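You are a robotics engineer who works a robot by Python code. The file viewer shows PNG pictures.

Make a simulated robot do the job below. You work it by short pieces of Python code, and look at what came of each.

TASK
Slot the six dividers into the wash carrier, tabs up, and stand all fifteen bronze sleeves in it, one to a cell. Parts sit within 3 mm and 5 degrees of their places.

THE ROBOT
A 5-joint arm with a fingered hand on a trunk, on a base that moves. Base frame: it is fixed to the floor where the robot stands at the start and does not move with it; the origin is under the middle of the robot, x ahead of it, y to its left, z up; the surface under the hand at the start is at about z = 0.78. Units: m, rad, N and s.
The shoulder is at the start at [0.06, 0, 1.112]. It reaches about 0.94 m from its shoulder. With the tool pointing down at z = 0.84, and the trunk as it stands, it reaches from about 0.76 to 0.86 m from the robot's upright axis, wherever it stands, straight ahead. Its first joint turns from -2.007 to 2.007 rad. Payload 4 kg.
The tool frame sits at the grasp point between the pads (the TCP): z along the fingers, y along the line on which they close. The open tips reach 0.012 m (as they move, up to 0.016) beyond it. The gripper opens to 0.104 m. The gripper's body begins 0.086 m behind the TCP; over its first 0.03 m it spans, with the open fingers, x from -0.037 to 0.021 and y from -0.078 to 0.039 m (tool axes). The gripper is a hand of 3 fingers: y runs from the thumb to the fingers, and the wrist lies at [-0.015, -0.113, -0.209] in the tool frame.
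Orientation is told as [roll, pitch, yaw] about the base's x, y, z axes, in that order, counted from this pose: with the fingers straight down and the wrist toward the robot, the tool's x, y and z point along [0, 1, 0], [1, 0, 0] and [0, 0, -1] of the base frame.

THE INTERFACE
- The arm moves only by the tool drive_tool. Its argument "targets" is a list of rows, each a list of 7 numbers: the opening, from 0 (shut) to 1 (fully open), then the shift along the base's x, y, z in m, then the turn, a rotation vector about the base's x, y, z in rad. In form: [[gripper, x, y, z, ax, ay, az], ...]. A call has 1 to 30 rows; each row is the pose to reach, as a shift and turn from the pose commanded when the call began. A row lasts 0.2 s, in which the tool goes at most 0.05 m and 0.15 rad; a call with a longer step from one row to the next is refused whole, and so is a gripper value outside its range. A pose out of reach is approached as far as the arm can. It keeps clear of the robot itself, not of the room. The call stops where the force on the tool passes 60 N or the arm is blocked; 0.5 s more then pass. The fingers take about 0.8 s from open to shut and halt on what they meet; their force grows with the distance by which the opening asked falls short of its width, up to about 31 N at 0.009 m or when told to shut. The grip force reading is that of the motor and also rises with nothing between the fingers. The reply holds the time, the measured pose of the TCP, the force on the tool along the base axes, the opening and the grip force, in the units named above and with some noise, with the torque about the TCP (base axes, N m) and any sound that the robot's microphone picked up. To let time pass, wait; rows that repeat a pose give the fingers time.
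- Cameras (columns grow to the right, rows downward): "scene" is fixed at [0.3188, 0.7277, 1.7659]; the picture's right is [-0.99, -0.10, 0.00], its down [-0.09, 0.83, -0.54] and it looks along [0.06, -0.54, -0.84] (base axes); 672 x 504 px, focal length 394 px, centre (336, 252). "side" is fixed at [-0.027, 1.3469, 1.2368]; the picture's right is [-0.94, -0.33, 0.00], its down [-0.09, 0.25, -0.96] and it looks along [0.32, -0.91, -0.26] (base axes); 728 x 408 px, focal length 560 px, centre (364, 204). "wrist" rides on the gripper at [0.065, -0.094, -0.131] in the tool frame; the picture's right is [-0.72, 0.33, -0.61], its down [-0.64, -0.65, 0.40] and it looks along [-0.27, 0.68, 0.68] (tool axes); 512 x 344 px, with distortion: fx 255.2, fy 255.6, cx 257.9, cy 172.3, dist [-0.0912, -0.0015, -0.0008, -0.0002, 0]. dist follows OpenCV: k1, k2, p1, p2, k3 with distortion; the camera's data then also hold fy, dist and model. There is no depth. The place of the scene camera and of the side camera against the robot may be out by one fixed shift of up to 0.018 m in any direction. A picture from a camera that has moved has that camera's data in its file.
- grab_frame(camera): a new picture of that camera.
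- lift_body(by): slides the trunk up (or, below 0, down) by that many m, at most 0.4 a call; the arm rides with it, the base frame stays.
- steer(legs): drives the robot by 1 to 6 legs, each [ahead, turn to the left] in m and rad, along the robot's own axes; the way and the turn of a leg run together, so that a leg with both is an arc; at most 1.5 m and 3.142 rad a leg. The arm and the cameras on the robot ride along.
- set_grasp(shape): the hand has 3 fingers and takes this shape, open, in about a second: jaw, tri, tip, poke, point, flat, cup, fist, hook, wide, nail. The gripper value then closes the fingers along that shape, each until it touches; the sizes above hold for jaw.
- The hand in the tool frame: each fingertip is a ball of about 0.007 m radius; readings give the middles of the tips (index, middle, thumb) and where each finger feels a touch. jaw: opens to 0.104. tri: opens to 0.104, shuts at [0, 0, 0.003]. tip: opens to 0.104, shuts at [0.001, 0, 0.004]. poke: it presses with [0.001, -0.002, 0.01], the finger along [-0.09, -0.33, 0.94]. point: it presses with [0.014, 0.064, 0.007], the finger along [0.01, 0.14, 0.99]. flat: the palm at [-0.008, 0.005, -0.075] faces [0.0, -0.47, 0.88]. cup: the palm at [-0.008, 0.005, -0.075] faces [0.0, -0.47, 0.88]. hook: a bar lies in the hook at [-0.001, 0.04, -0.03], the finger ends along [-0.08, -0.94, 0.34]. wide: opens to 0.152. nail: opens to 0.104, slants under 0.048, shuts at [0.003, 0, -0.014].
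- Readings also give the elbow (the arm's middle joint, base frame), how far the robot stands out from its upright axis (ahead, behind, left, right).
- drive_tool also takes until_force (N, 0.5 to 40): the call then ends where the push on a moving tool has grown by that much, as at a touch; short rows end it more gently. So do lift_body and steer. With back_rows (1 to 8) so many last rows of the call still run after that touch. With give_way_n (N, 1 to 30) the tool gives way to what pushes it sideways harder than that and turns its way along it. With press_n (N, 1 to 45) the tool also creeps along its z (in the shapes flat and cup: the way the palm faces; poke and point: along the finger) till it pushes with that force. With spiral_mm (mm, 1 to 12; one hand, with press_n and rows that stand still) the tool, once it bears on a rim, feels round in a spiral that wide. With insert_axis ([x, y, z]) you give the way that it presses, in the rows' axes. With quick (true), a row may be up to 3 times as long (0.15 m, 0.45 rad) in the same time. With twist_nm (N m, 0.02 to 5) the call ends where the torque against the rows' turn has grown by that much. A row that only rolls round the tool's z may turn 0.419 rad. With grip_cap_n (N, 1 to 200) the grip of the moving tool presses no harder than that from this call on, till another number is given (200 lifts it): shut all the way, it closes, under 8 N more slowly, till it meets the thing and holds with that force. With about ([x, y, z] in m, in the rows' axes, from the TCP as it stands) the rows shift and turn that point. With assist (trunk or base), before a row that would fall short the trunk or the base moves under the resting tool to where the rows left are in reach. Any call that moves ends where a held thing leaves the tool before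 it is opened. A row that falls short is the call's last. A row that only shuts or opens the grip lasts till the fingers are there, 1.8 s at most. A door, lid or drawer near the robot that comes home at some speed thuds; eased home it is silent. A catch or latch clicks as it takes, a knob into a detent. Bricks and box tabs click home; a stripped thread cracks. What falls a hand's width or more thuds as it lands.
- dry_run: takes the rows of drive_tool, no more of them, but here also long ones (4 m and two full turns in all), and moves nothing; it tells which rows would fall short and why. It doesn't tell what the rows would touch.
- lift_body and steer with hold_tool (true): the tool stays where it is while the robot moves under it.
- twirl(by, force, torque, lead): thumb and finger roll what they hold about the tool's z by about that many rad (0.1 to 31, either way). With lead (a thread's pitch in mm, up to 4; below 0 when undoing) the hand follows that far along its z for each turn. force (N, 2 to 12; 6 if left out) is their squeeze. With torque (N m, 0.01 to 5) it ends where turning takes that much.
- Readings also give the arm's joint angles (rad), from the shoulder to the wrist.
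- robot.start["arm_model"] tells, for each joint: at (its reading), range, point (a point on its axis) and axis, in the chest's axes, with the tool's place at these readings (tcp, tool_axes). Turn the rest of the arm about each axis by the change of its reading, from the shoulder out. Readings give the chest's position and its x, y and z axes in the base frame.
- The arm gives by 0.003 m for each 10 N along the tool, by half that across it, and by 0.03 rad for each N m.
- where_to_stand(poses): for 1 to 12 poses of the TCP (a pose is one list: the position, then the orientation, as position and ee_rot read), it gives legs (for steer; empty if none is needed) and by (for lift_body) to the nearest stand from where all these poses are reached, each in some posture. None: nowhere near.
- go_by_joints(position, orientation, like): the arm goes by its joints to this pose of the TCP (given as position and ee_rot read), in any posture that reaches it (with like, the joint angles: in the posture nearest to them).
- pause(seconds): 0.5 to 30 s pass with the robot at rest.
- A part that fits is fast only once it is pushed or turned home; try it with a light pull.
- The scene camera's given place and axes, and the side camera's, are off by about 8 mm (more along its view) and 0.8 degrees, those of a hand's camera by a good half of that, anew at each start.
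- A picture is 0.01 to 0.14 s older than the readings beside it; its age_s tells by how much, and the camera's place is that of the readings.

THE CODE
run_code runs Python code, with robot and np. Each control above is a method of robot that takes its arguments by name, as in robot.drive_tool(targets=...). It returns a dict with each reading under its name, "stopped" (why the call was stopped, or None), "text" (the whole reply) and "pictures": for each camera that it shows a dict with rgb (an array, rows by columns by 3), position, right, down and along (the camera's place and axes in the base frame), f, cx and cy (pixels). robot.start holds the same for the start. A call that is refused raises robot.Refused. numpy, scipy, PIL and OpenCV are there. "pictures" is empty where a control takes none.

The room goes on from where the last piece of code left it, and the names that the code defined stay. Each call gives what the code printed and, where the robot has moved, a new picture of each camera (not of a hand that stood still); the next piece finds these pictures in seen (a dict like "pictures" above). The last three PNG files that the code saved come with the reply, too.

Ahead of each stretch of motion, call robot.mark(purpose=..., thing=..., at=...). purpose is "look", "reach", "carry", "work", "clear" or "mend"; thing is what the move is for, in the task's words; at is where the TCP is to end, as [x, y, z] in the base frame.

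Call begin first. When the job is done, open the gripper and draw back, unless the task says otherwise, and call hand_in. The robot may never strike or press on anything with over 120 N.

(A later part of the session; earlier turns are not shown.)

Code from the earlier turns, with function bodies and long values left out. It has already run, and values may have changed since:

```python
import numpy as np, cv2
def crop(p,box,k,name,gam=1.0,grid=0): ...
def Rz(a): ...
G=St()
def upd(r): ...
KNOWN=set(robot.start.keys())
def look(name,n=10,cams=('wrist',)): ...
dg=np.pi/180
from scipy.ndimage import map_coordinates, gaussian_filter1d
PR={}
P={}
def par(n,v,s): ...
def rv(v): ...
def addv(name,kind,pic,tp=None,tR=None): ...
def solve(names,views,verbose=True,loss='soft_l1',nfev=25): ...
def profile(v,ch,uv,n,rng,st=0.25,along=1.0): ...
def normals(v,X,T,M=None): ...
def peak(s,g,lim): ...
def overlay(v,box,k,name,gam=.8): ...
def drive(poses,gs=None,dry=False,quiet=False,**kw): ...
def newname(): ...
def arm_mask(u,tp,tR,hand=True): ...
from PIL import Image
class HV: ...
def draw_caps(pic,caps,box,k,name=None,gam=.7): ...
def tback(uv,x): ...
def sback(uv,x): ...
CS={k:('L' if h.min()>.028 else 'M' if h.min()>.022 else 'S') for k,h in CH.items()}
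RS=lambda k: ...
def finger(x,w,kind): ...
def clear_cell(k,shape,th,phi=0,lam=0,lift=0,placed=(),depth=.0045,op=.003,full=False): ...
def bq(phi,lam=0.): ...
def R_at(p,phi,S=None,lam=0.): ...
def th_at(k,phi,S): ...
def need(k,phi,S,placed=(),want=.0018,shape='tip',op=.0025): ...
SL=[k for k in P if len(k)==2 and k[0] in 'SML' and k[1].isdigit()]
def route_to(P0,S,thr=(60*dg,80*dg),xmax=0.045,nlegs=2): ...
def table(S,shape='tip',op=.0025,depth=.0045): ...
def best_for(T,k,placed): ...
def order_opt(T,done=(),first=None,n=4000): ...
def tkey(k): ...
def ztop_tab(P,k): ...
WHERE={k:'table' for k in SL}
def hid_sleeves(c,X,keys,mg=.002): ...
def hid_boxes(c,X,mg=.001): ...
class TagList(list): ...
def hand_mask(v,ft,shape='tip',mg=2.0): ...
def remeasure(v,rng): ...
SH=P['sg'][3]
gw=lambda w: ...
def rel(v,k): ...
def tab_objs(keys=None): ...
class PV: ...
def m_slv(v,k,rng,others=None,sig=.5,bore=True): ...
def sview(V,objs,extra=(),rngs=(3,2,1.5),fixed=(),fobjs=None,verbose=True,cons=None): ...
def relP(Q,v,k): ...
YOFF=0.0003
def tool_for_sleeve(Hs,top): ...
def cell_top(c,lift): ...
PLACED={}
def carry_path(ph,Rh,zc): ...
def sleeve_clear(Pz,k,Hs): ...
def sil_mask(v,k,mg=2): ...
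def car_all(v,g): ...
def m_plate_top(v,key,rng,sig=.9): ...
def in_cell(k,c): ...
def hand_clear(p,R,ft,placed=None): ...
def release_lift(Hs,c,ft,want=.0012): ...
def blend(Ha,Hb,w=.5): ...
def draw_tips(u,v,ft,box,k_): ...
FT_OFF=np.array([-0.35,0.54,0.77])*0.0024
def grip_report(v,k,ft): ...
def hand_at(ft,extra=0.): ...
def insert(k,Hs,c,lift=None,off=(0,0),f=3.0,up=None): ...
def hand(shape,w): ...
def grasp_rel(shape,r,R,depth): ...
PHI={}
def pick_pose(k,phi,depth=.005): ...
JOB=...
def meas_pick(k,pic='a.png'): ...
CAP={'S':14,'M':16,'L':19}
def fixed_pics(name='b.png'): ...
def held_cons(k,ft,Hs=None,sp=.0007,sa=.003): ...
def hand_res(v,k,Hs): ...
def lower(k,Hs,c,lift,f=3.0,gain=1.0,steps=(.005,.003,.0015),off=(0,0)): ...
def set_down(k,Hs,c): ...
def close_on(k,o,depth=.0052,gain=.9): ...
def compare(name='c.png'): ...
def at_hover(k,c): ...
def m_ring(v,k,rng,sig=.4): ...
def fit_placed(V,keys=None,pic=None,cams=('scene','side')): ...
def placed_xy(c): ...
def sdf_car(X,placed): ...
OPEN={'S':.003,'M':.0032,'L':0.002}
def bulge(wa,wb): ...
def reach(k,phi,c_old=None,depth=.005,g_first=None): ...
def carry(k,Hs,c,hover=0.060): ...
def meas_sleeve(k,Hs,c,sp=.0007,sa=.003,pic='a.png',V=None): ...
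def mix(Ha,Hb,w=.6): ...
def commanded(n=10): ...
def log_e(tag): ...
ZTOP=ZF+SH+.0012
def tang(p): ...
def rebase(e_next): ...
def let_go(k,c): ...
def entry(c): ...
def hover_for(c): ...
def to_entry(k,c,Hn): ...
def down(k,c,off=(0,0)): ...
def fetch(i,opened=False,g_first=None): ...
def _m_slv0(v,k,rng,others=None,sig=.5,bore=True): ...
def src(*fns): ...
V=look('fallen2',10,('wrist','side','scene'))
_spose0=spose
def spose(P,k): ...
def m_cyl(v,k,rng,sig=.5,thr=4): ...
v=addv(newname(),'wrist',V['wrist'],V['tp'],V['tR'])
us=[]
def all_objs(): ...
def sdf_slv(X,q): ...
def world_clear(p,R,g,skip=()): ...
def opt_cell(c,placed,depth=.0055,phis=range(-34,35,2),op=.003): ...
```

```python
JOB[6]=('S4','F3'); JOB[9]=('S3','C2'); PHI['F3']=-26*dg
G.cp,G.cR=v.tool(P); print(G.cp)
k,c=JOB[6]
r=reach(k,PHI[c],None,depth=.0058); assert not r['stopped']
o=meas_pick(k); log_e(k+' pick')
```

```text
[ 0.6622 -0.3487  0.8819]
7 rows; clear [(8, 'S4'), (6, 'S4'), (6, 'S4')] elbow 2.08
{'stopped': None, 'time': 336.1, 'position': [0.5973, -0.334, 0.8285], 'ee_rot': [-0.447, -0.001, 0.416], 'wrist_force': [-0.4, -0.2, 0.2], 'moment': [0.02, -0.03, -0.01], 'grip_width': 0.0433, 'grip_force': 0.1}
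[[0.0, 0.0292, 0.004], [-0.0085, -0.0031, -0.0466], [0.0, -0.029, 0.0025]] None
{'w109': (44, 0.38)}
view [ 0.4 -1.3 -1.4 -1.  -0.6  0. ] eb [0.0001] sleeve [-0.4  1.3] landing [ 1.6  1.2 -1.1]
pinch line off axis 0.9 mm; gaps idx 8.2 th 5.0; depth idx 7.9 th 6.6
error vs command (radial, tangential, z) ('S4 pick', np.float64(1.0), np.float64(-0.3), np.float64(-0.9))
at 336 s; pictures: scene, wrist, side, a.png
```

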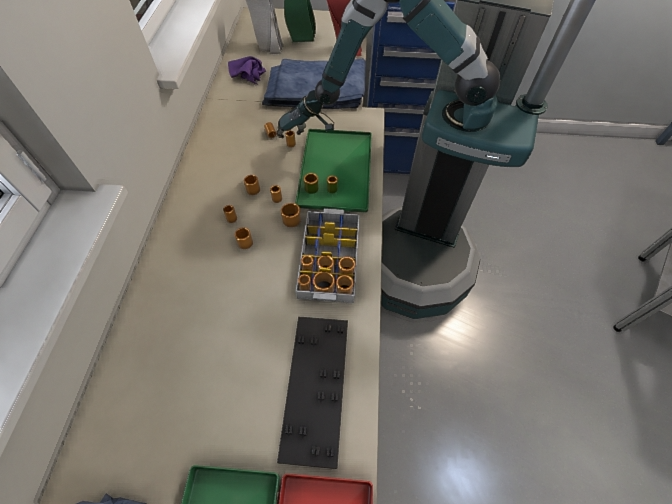

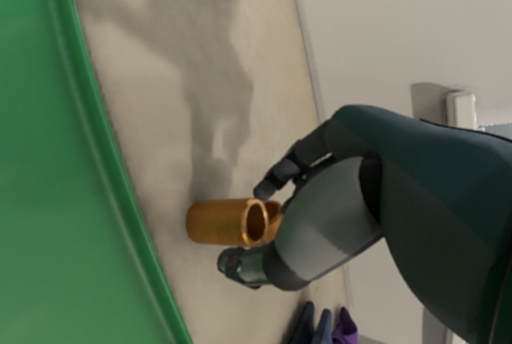

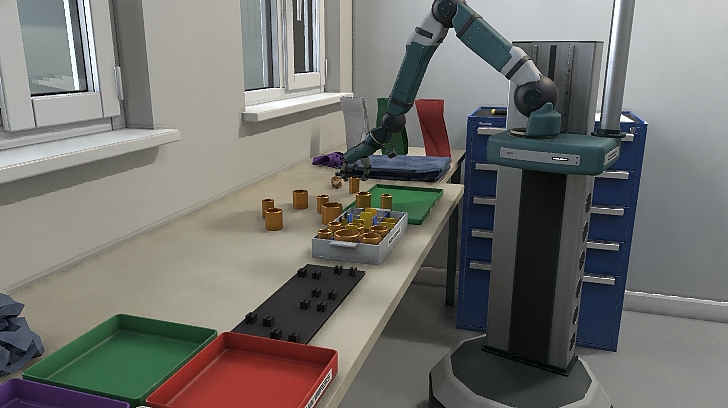

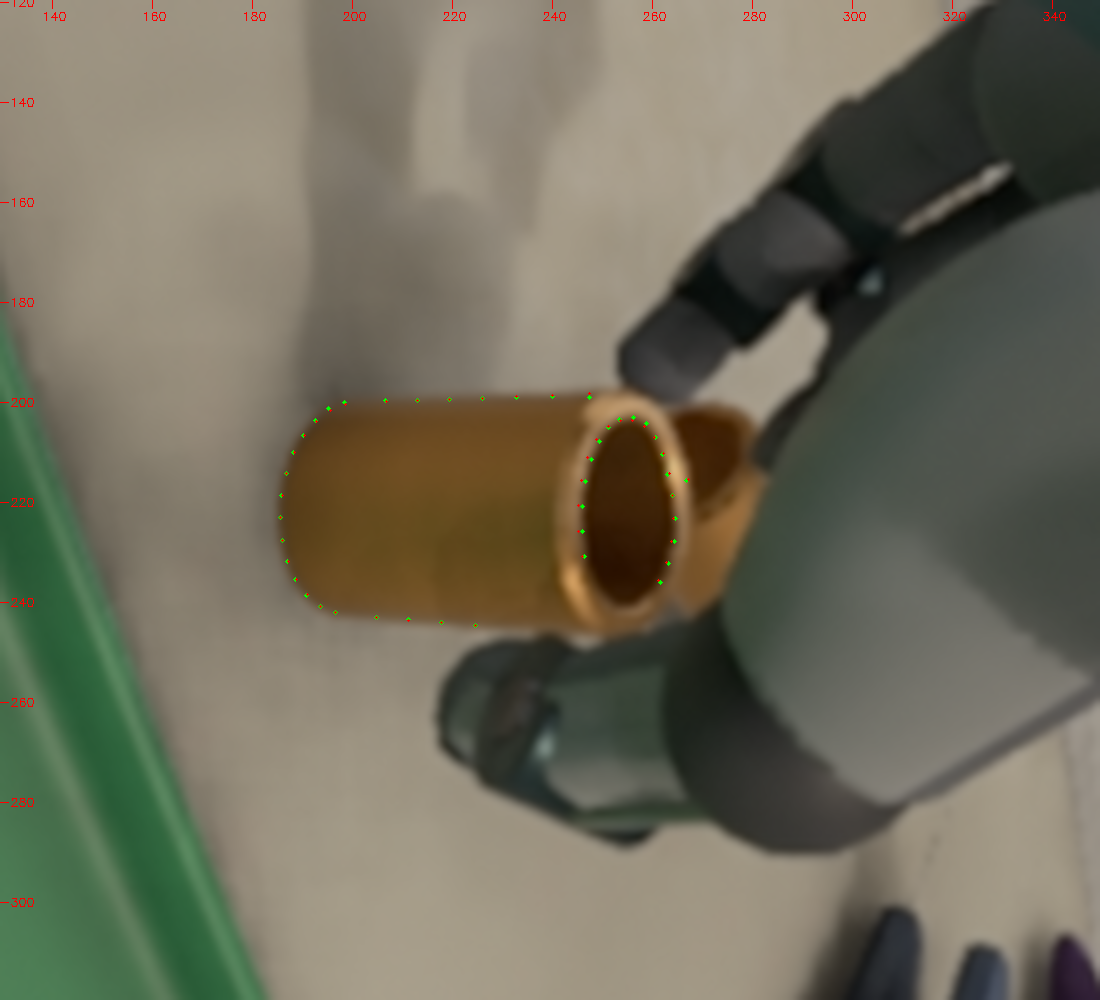

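```python
def close_on(k,o,depth=.0058,gain=.8,force=False):
    lat,gap,dep=o; R=G.cR; y=R[:,1]*[1,1,0]; y/=np.linalg.norm(y); x=np.array([-y[1],y[0],0])
    d=x*lat+y*((gap[1]-gap[0])/2-YOFF)+np.array([0,0,dep.min()-depth]); need_=force or abs(lat)>.0014 or abs(d@y)>.0022 or not(.0048<dep.min()<.007)
    print('correction',(d*1000).round(1),'used' if need_ else 'not needed')
    if need_: r=drive([(G.cp+gain*d,G.cR)]*3,[G.g,0.,0.],grip_cap_n=CAP[k[0]],quiet=True)
    else: r=robot.drive_tool(targets=[[0.,0,0,0,0,0,0]],grip_cap_n=CAP[k[0]]); upd(r); G.g=0.
    print(r['stopped'],r['grip_width'],r['grip_force'],r['wrist_force'],r['fingertips'],r.get('touch'))
    V=look('cl'+k,10); t,_=spose(P,k); WHERE[k]='free'; par(tkey(k),np.r_[t,0,0],[.003,.003,.0005,.003,.003]); cmd=G.cp.copy()
    v=sview(V,tab_objs()+[lambda v,g:m_slv(v,k,g)],[tkey(k)],cons=held_cons(k,r['fingertips']),verbose=False); print('view',(P['v'+v.name]*1000).round(1),'moved',((P[tkey(k)]-PR[tkey(k)][0])*1000).round(1),'landing',((v.tool(P)[0]-cmd)*1000).round(1))
    o=grip_report(v,k,r['fingertips']); G.cp,G.cR=v.tool(P); G.vp=v; Hs=rel(v,k); G.res0=hand_res(v,k,Hs); G.gf=r['grip_force']; return Hs,o
Hs,o=close_on(k,o); G.Hs=Hs; overlay(G.vp,(130,120,350,320),5,'a.png'); print(Hs)
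print({a:b for a,b in V['wrist']['r'].items() if a!='text'}.keys())
```

```text
correction [-2.1  0.   0.8] not needed
None 0.0294 13.8 [1.1, 0.0, -0.3] [[0.0, 0.0202, 0.0039], [-0.0075, -0.0027, -0.0513], [0.0002, -0.0223, 0.0011]] [[-0.0004, 0.0157, 0.0035], None, [0.0004, -0.0172, 0.002]]
view [ 0.   0.   0.1 -0.7 -0.8  0. ] moved [-0.1 -0.3 -0.   1.8 -1.6] landing [-0.4  1.2  1. ]
pinch line off axis -1.0 mm; gaps idx -0.5 th -2.0; depth idx 6.8 th 4.4
(array([-0.0041, -0.0006, -0.0003]), array([-0.4334,  0.0011, -0.9012]))
dict_keys(['stopped', 'taken'])
at 338 s; pictures: scene, wrist, side, a.png
```

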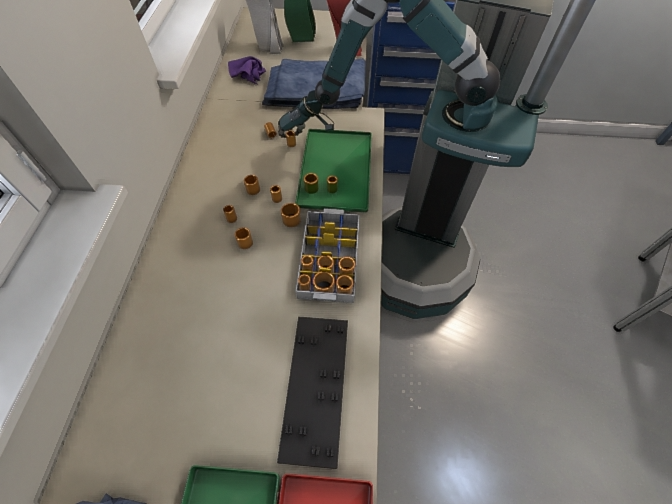

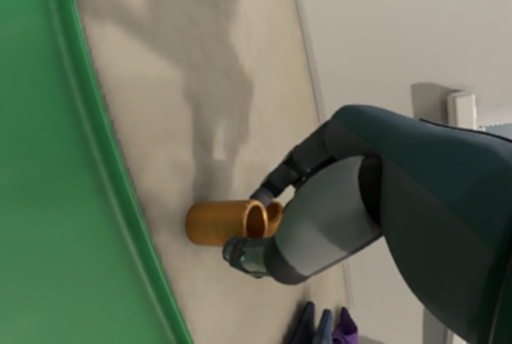

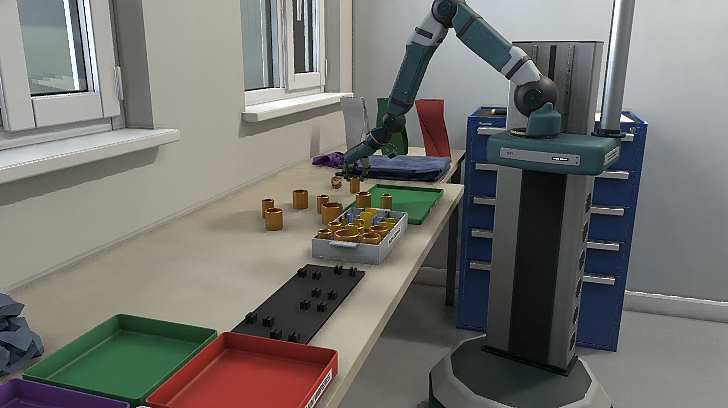

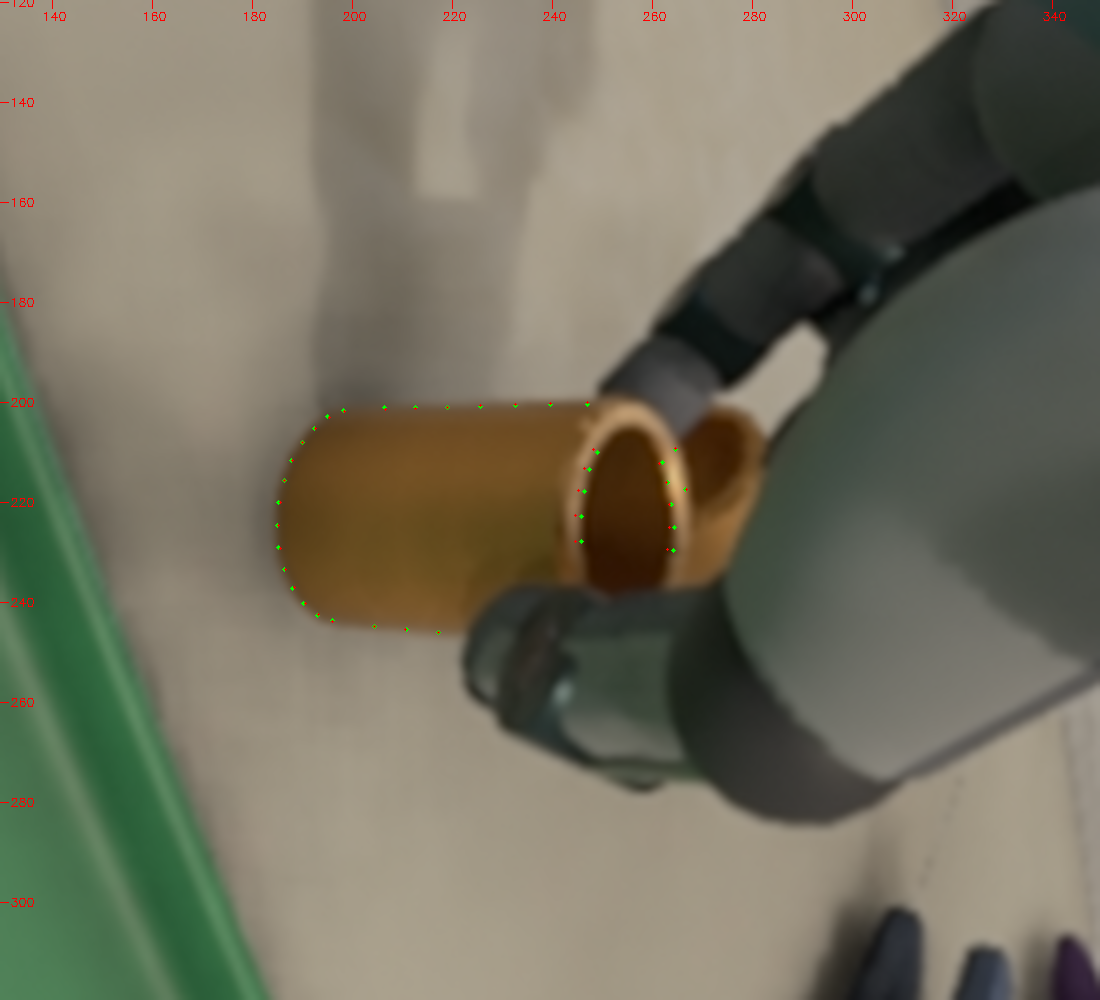

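```python
rebase(.0006*tang(cell_top(c,0))); r=carry(k,Hs,c,hover=hover_for(c)); assert not r['stopped']
k,c,Hn=at_hover(k,c); G.e=log_e(c+' hover')
```

```text
15 rows, clearance 0.016 elbow 2.05 2.25
{'stopped': None, 'time': 341.1, 'position': [0.4631, 0.1216, 0.9047], 'ee_rot': [-0.451, -0.007, 1.293], 'wrist_force': [-0.9, 0.4, -0.6], 'moment': [-0.02, -0.03, -0.02], 'grip_width': 0.0291, 'grip_force': 13.7}
[[0.0, 0.0202, 0.0039], [-0.0082, -0.0018, -0.0584], [0.0002, -0.0223, 0.0011]] [[0.0001, 0.0166, 0.0044], None, [-0.0006, -0.0168, 0.0012]]
{'w111': (397, 0.44), 'w111side': (9, 0.27), 'w111scene': (4, 0.67), 'c': (2400, 0.01)}
placed seen {'F5': [1.4, 1.7], 'C5': [0.1, -1.0], 'N5': [0.7, 1.7], 'F4': [1.1, -1.6], 'C4': [0.7, -0.5], 'N4': [-1.1, 0.0]}
view [-1.2  0.1 -1.7 -0.4 -1.2  2.4] in-hand change [-0.2  0.6  0.2]
pinch line off axis -1.2 mm; gaps idx -1.1 th -1.3; depth idx 6.7 th 4.3
S4 in F3: bottom off [1.8 1.6] top off [1.7 1.4] mm, over floor 72.2, tilt 0.2 deg
landing [ 1.2  0.9 -0.7]
outline change px {9: 0.3, 11: 0.3, 16: 0.1, 17: 0.2, 18: 0.6, 19: 0.1, 20: -0.2, 21: -0.3, 22: -0.6, 23: -0.5, 24: -0.7, 25: -1.0, 26: -1.1, 27: -1.2, 28: -1.0, 29: -0.9, 34: -0.8, 35: -0.8, 36: -0.8, 37: -0.0, 38: 0.0, 39: 0.2, 40: 0.1, 41: 0.3, 42: 0.2, 43: 0.0}
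release (np.float64(0.0045000000000000005), (np.float64(0.0013), 'tab:t2'))
error vs command (radial, tangential, z) ('F3 hover', np.float64(1.4), np.float64(0.4), np.float64(-0.3))
at 341 s; pictures: scene, wrist, side, a.png, b.png, c.png
```

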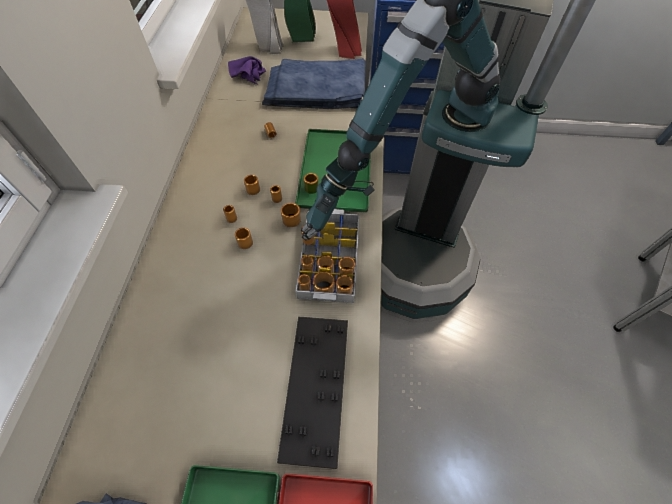

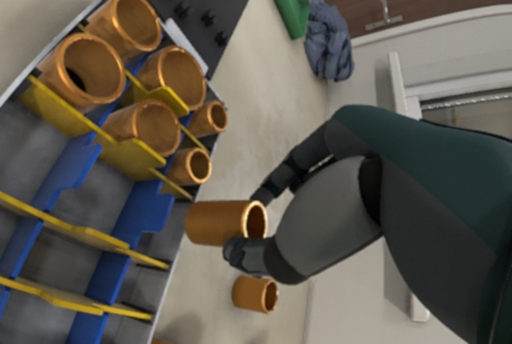

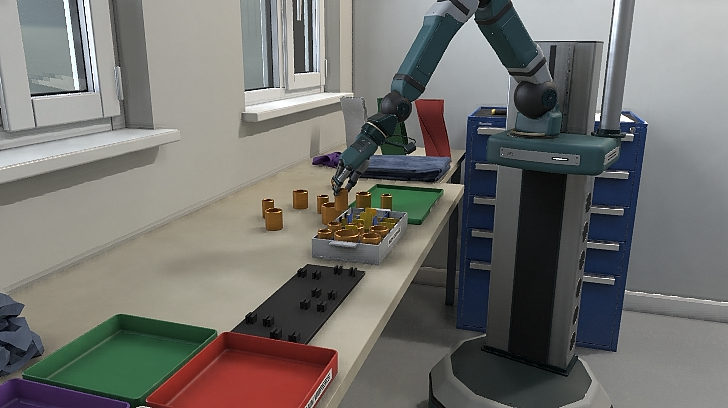

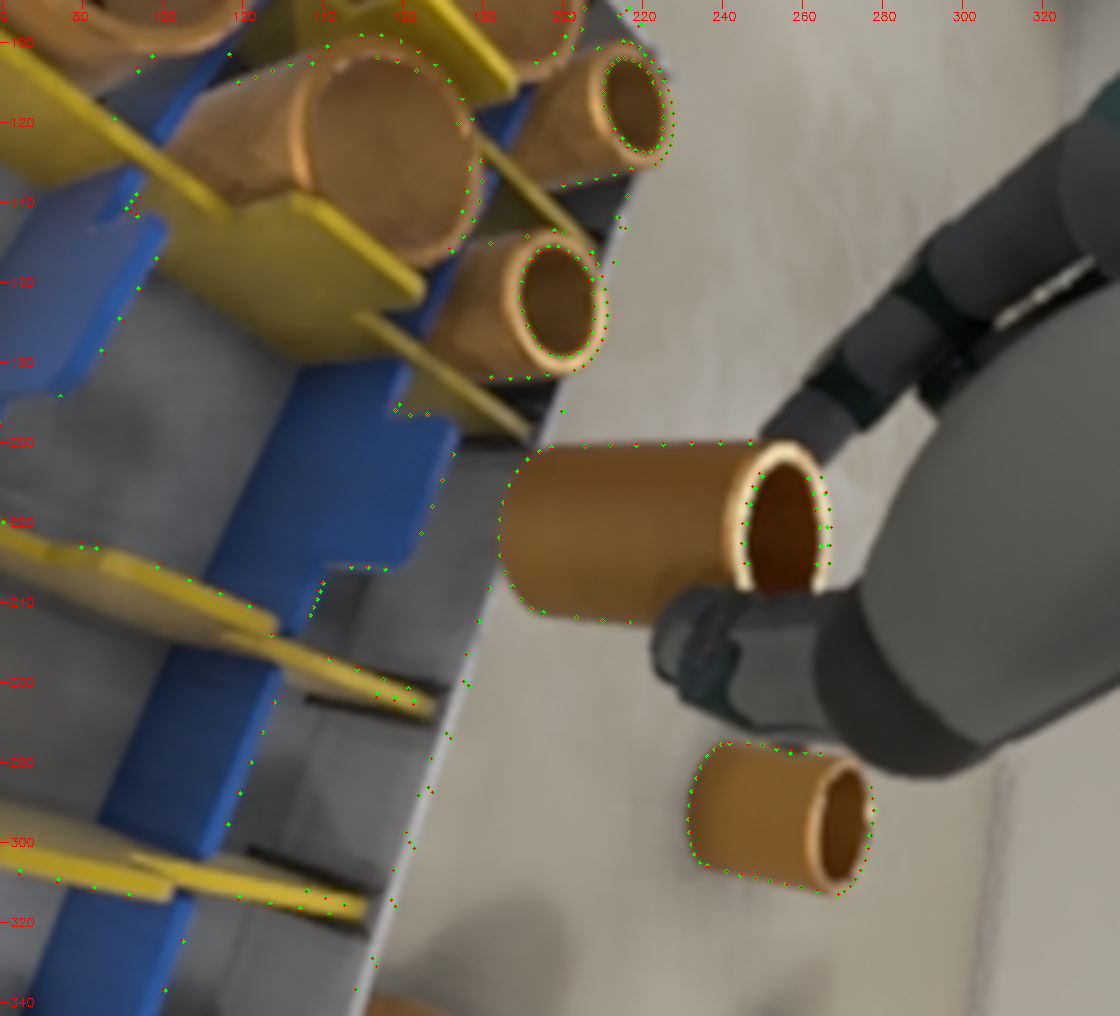

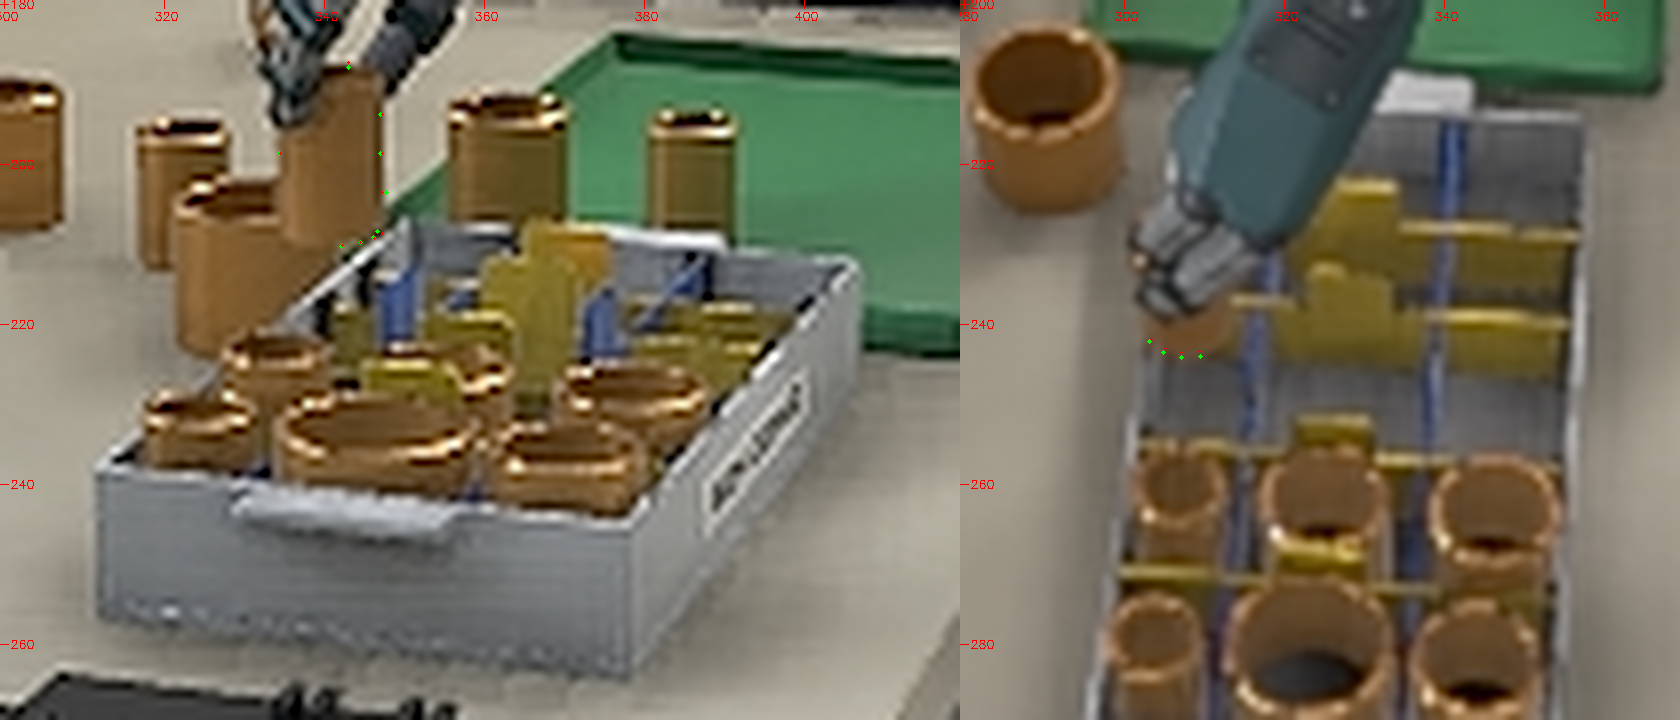

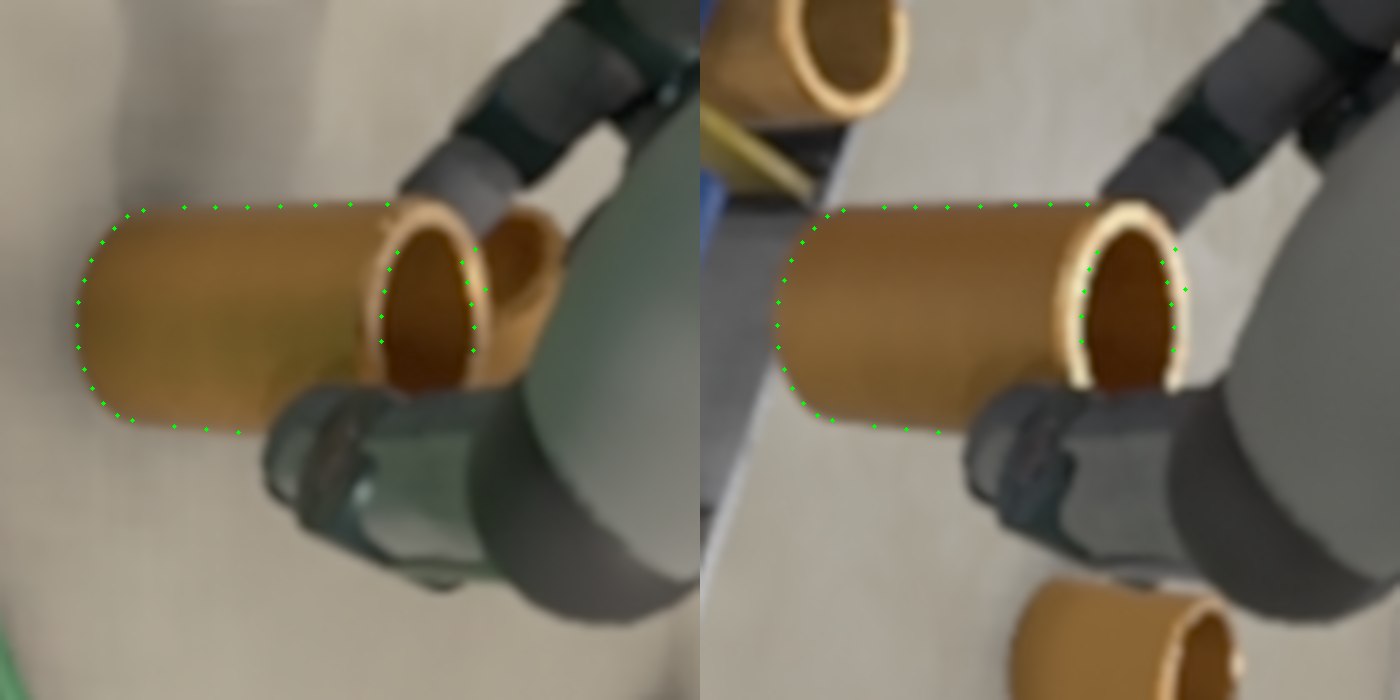

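```python
E=to_entry(k,c,Hn)
```

```text
move [ -0.8  -0.8 -10.7] [-0.003  0.005  0.   ]
{'stopped': None, 'time': 342.1, 'position': [0.4611, 0.1183, 0.8924], 'ee_rot': [-0.447, 0.005, 1.293], 'wrist_force': [0.3, -0.1, -1.0], 'moment': [-0.01, -0.03, 0.02], 'grip_width': 0.0291, 'grip_force': 14.3}
{'w112': (381, 0.42), 'w112side': (10, 0.5), 'w112scene': (7, 0.55), 'c': (2400, 0.01)}
placed seen {'F5': [1.2, 1.5], 'C5': [0.1, -1.4], 'N5': [0.8, 1.2], 'F4': [1.1, -1.6], 'C4': [0.7, -0.6], 'N4': [-1.0, -0.2]}
view [-1.6 -0.1  0.4 -1.  -2.2  0.9] in-hand change [0.  0.5 0.1]
pinch line off axis -1.0 mm; gaps idx -1.0 th -1.5; depth idx 6.6 th 4.3
S4 in F3: bottom off [-1.1 -0.9] top off [-0.9 -0.5] mm, over floor 61.2, tilt 0.5 deg
error vs command (radial, tangential, z) ('F3 entry', np.float64(-0.4), np.float64(0.5), np.float64(-0.5))
at 342 s; pictures: scene, wrist, side, a.png, b.png
```

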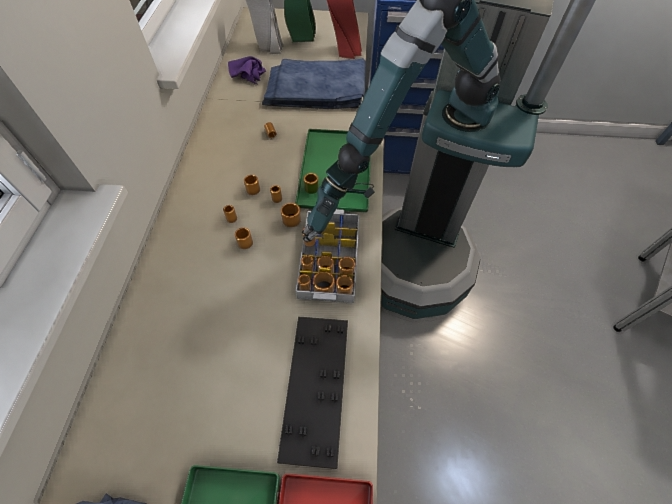

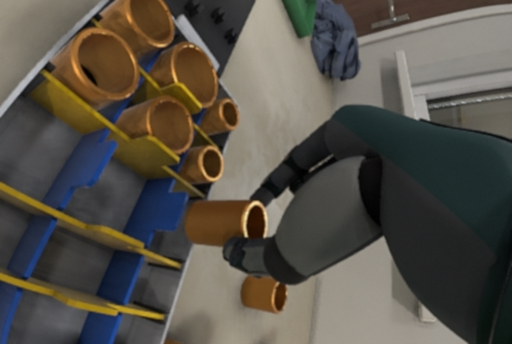

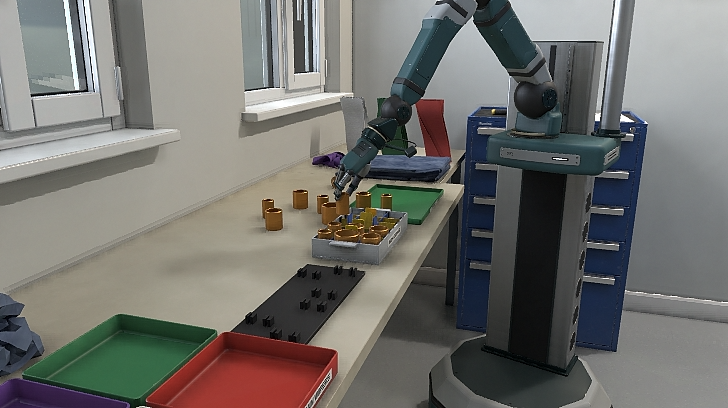

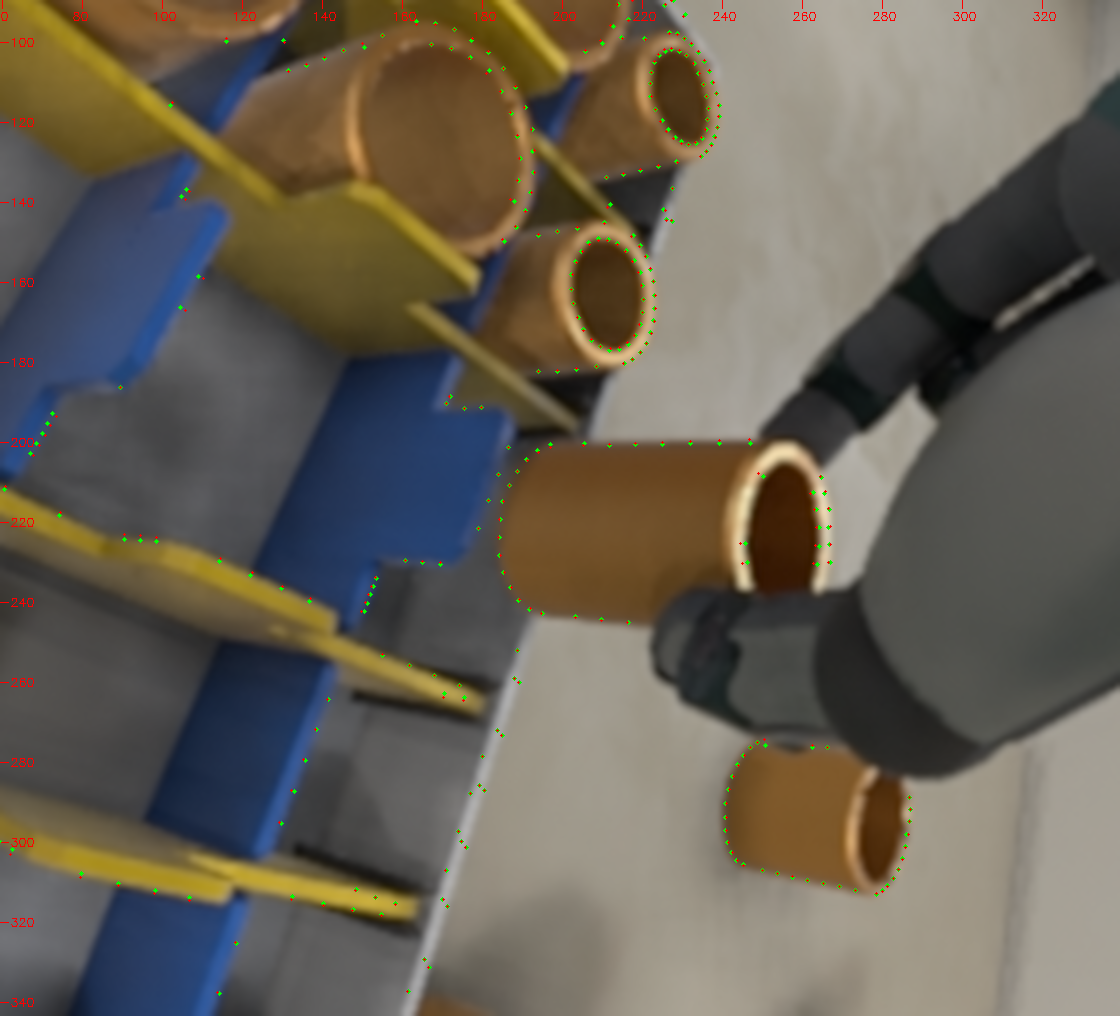

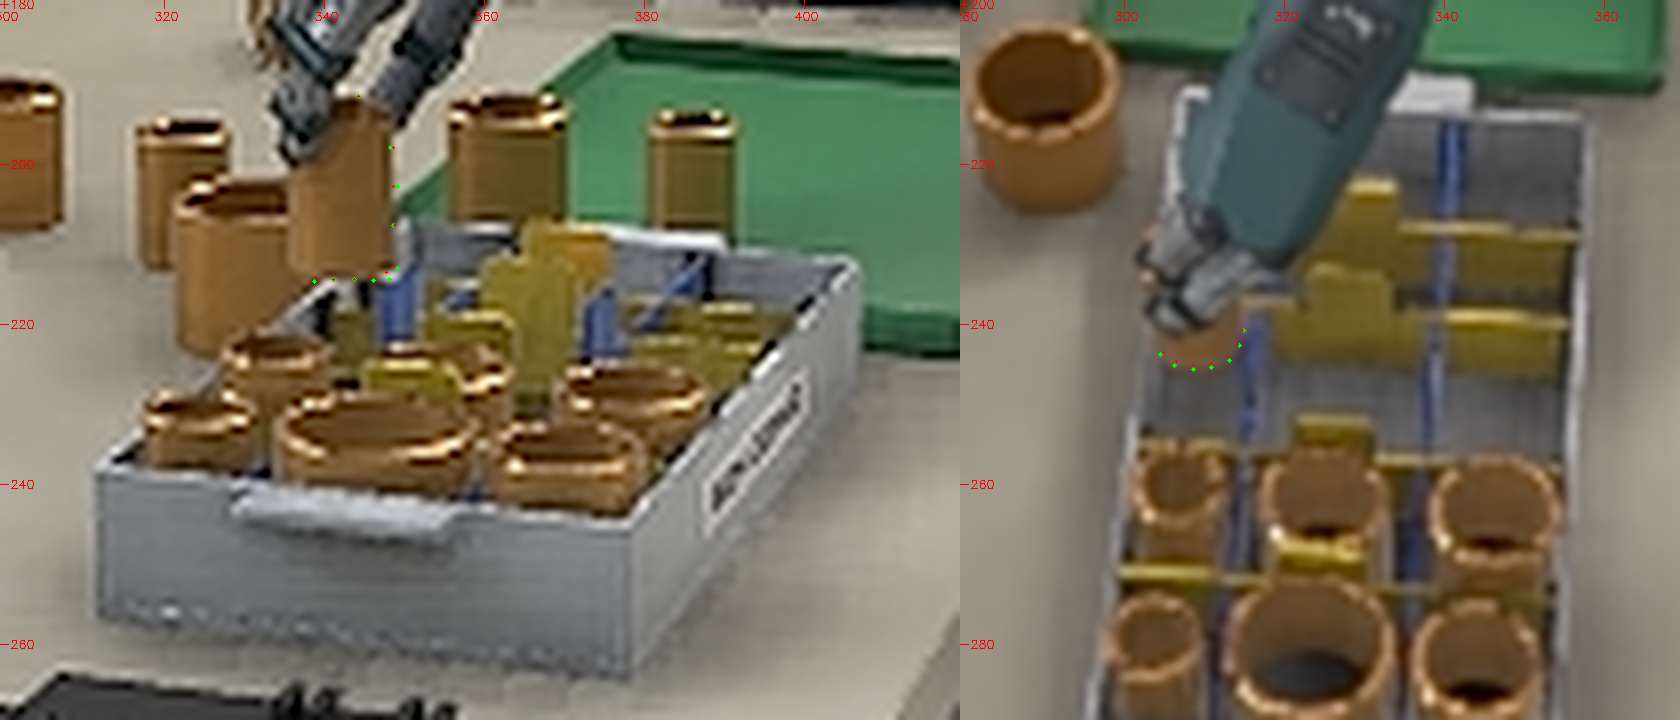

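```python
def down(k,c,off=(0,0),want=.0016):
    Hm=G.Hm; eb=.0006*tang(G.cp); de=.3*(eb-G.e); de[2]=0; G.cp=G.cp+de
    l,cl=release_lift(Hm,c,G.r['fingertips'],want=want); l=max(l,.0006); print('release lift',l,cl); r=lower(k,Hm,c,l,steps=(.005,.003,.0015,.001),off=off)
    Hn,E=meas_sleeve(k,Hm,c); G.e=log_e(c+' down'); print('hand clearance',hand_clear(G.cp,G.cR,r['fingertips']),r.get('touch')); fixed_pics(); return l,E
l,E=down(k,c,want=.0008)
```

```text
release lift 0.004 (np.float64(0.0009), 'tab:t2')
move [  0.8   0.6 -57.2] [ 0.007 -0.003 -0.   ]
{'stopped': None, 'time': 344.9, 'position': [0.4606, 0.1192, 0.8382], 'ee_rot': [-0.448, -0.004, 1.293], 'wrist_force': [0.5, -0.3, -1.6], 'moment': [0.03, -0.01, -0.02], 'grip_width': 0.029, 'grip_force': 14.1}
{'w113': (217, 0.45), 'c': (2400, 0.0)}
placed seen {'F5': [1.5, 1.9], 'C5': [0.0, -0.6], 'N5': [1.8, 0.9], 'F4': [1.5, -0.7], 'C4': [0.8, 0.0], 'N4': [-0.2, -0.5]}
view [-1.9  0.2 -0.8 -2.2 -3.  -1.6] in-hand change [-0.5  0.6 -0.1]
pinch line off axis -0.9 mm; gaps idx -1.5 th -1.0; depth idx 7.0 th 4.9
S4 in F3: bottom off [-0.3  0.5] top off [-0.5  0.4] mm, over floor 5.3, tilt 0.3 deg
error vs command (radial, tangential, z) ('F3 down', np.float64(-1.2), np.float64(1.2), np.float64(0.1))
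hand clearance (np.float64(0.0015), 'tab:t2') [[-0.0001, 0.0157, 0.0039], None, [-0.0005, -0.0168, 0.0018]]
at 345 s; pictures: scene, wrist, side, a.png, b.png
```

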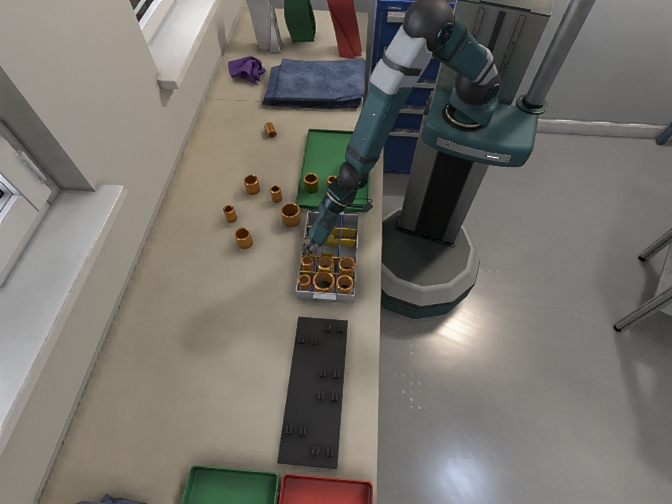

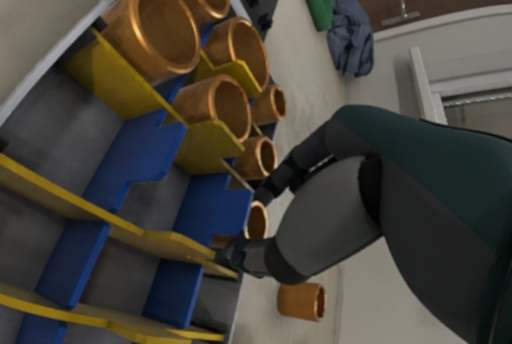

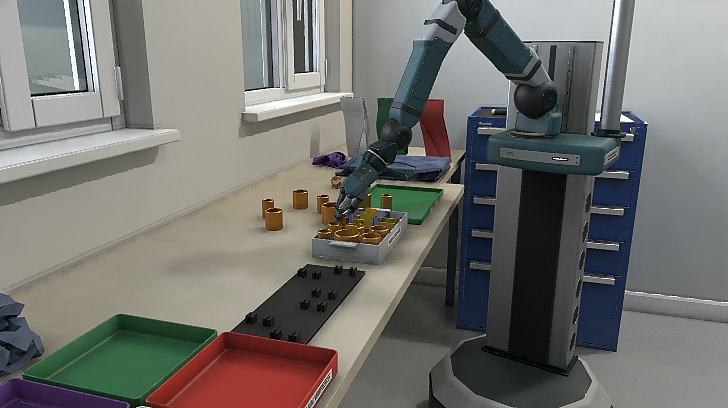

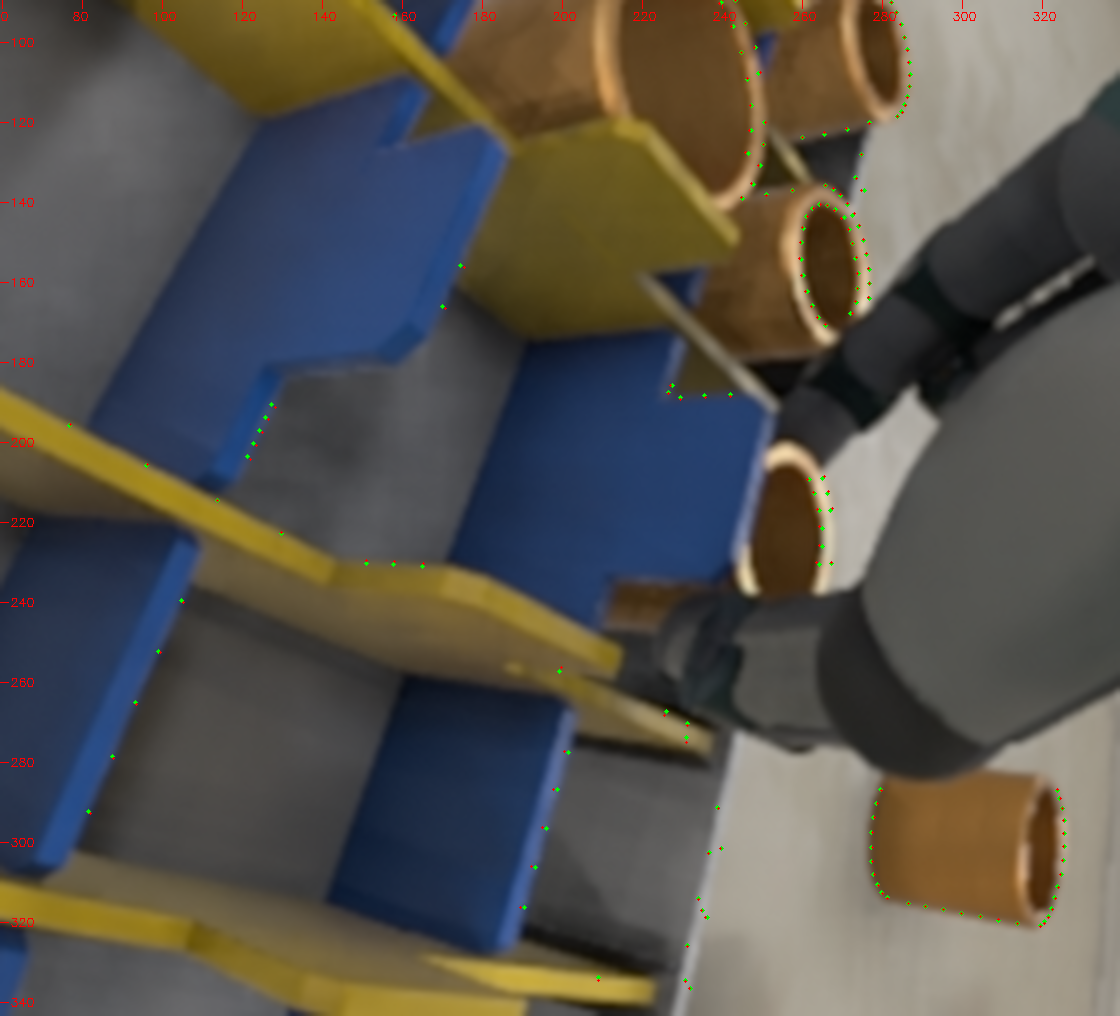

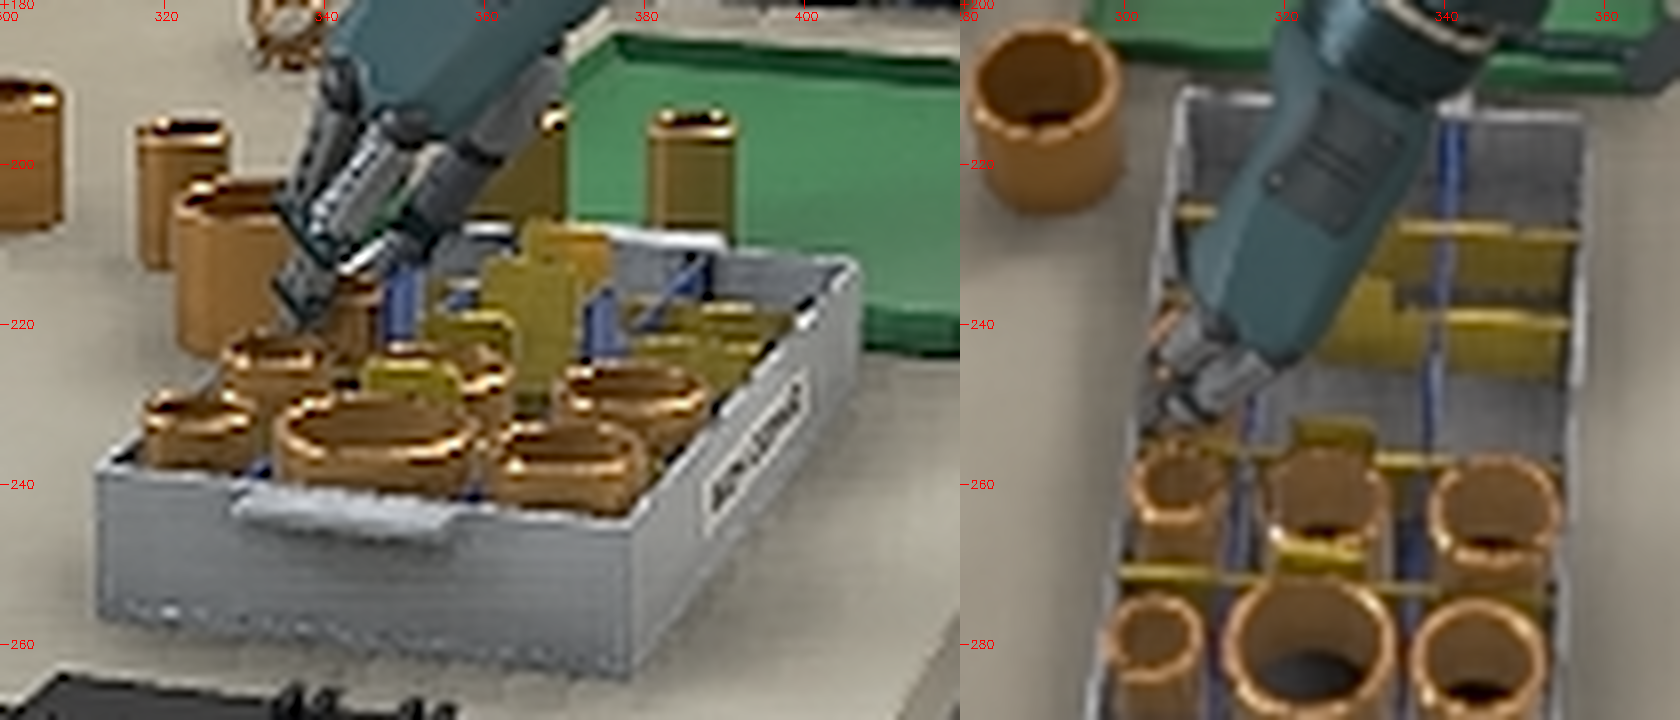

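```python
def let_go(k,c,d=None):
    g=gw(2*RS(k)+OPEN[k[0]])
    if d is not None:
        d=np.array(d,float); r=drive([(G.cp+d,G.cR)],0.,until_force=3.); 
    robot.mark(purpose='clear',thing='bronze sleeve',at=list(map(float,G.cp+[0,0,.04])))
    r=robot.drive_tool(targets=[[g,0,0,0,0,0,0]]); upd(r); G.g=g; print('open',r['grip_width'],r['fingertips'],'touch',r.get('touch'),{a:b for a,b in r.items() if a not in KNOWN and a not in('touch','mean force') and 'joints' not in a})
    PLACED[c]=k; t=P[tkey(k)]; par(tkey(k),[t[0],t[1],ZTOP,0,0],[.002,.002,.0006,.01,.01]); WHERE[k]='placed'; return r
def fetch1(i,c_old,depth=.0056,g_first=None):
    k,c=JOB[i]
    rebase(-.0004*tang(P[k])); r=reach(k,PHI[c],c_old,depth=depth,g_first=g_first); assert not r['stopped']
    o=meas_pick(k,pic='a.png'); log_e(k+' pick'); G.Vp=G.V; keep={q:P[tkey(q)].copy() for q in PLACED.values()}; fit_placed(G.Vp,pic='b.png')
    for q in keep: P[tkey(q)]=keep[q]
    return k,c,o
def fetch2(k,c,o,**kw):
    assert abs(o[0])<.005 and o[1].min()>0
    Hs,o=close_on(k,o,**kw); G.Hs=Hs; overlay(G.vp,(130,120,350,320),5,'a.png')
    assert abs(o[0])<.0018 and o[2].mean()>.0045 and o[2].min()>.0035 and G.gf>CAP[k[0]]-2.5, 'grip doubtful'
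    return fetch3(k,c)
def fetch3(k,c):
    rebase(.0006*tang(cell_top(c,0))); r=carry(k,G.Hs,c,hover=hover_for(c)); assert not r['stopped']
    k,c,Hn=at_hover(k,c); G.e=log_e(c+' hover'); return k,c,Hn
let_go(k,c,[0,0,-.0025])
opt_cell('C3',list(PLACED),phis=range(-9,10,2),op=.002)
V=look('rel',10); crop(V['wrist'],(130,120,350,320),5,'a.png',gam=.8)
```

```text
{'stopped': None, 'time': 345.5, 'position': [0.4598, 0.1189, 0.8361], 'ee_rot': [-0.448, -0.004, 1.293], 'wrist_force': [0.0, 0.3, -0.5], 'moment': [0.01, 0.01, -0.01], 'grip_width': 0.029, 'grip_force': 14.5}
open 0.0323 [[-0.0004, 0.0219, 0.0037], [-0.0082, -0.0018, -0.0584], [-0.0009, -0.0237, 0.0031]] touch None {}
-9 -3.8 tab     -3.2 tab     -3.0 tab     -3.0 tab     -3.0 tab     -3.0 tab    
-7 -1.9 tab     -1.4 tab     -1.4 tab     -1.4 tab     -1.4 tab     -1.4 tab    
-5  0.0 tab      0.2 tab      0.2 tab      0.2 tab      0.2 tab      0.2 tab    
-3  1.8 tab      1.8 tab      1.8 tab      1.8 tab      1.8 tab      1.8 tab    
-1  3.3 tab      3.5 tab      3.5 tab      3.5 tab      3.5 tab      3.5 tab    
1  2.1 tab      2.3 tab      2.3 tab      2.3 tab      2.3 tab      2.3 tab    
3  0.2 tab      0.5 tab      0.7 tab      0.7 tab      0.7 tab      0.7 tab    
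5 -1.7 tab     -1.2 tab     -0.9 tab     -0.9 tab     -0.9 tab     -0.9 tab    
7 -3.6 tab     -3.0 tab     -2.5 tab     -2.5 tab     -2.5 tab     -2.5 tab    
9 -5.5 tab     -4.6 tab     -4.1 tab     -4.1 tab     -4.1 tab     -4.1 tab
at 346 s; pictures: scene, wrist, side, a.png
```

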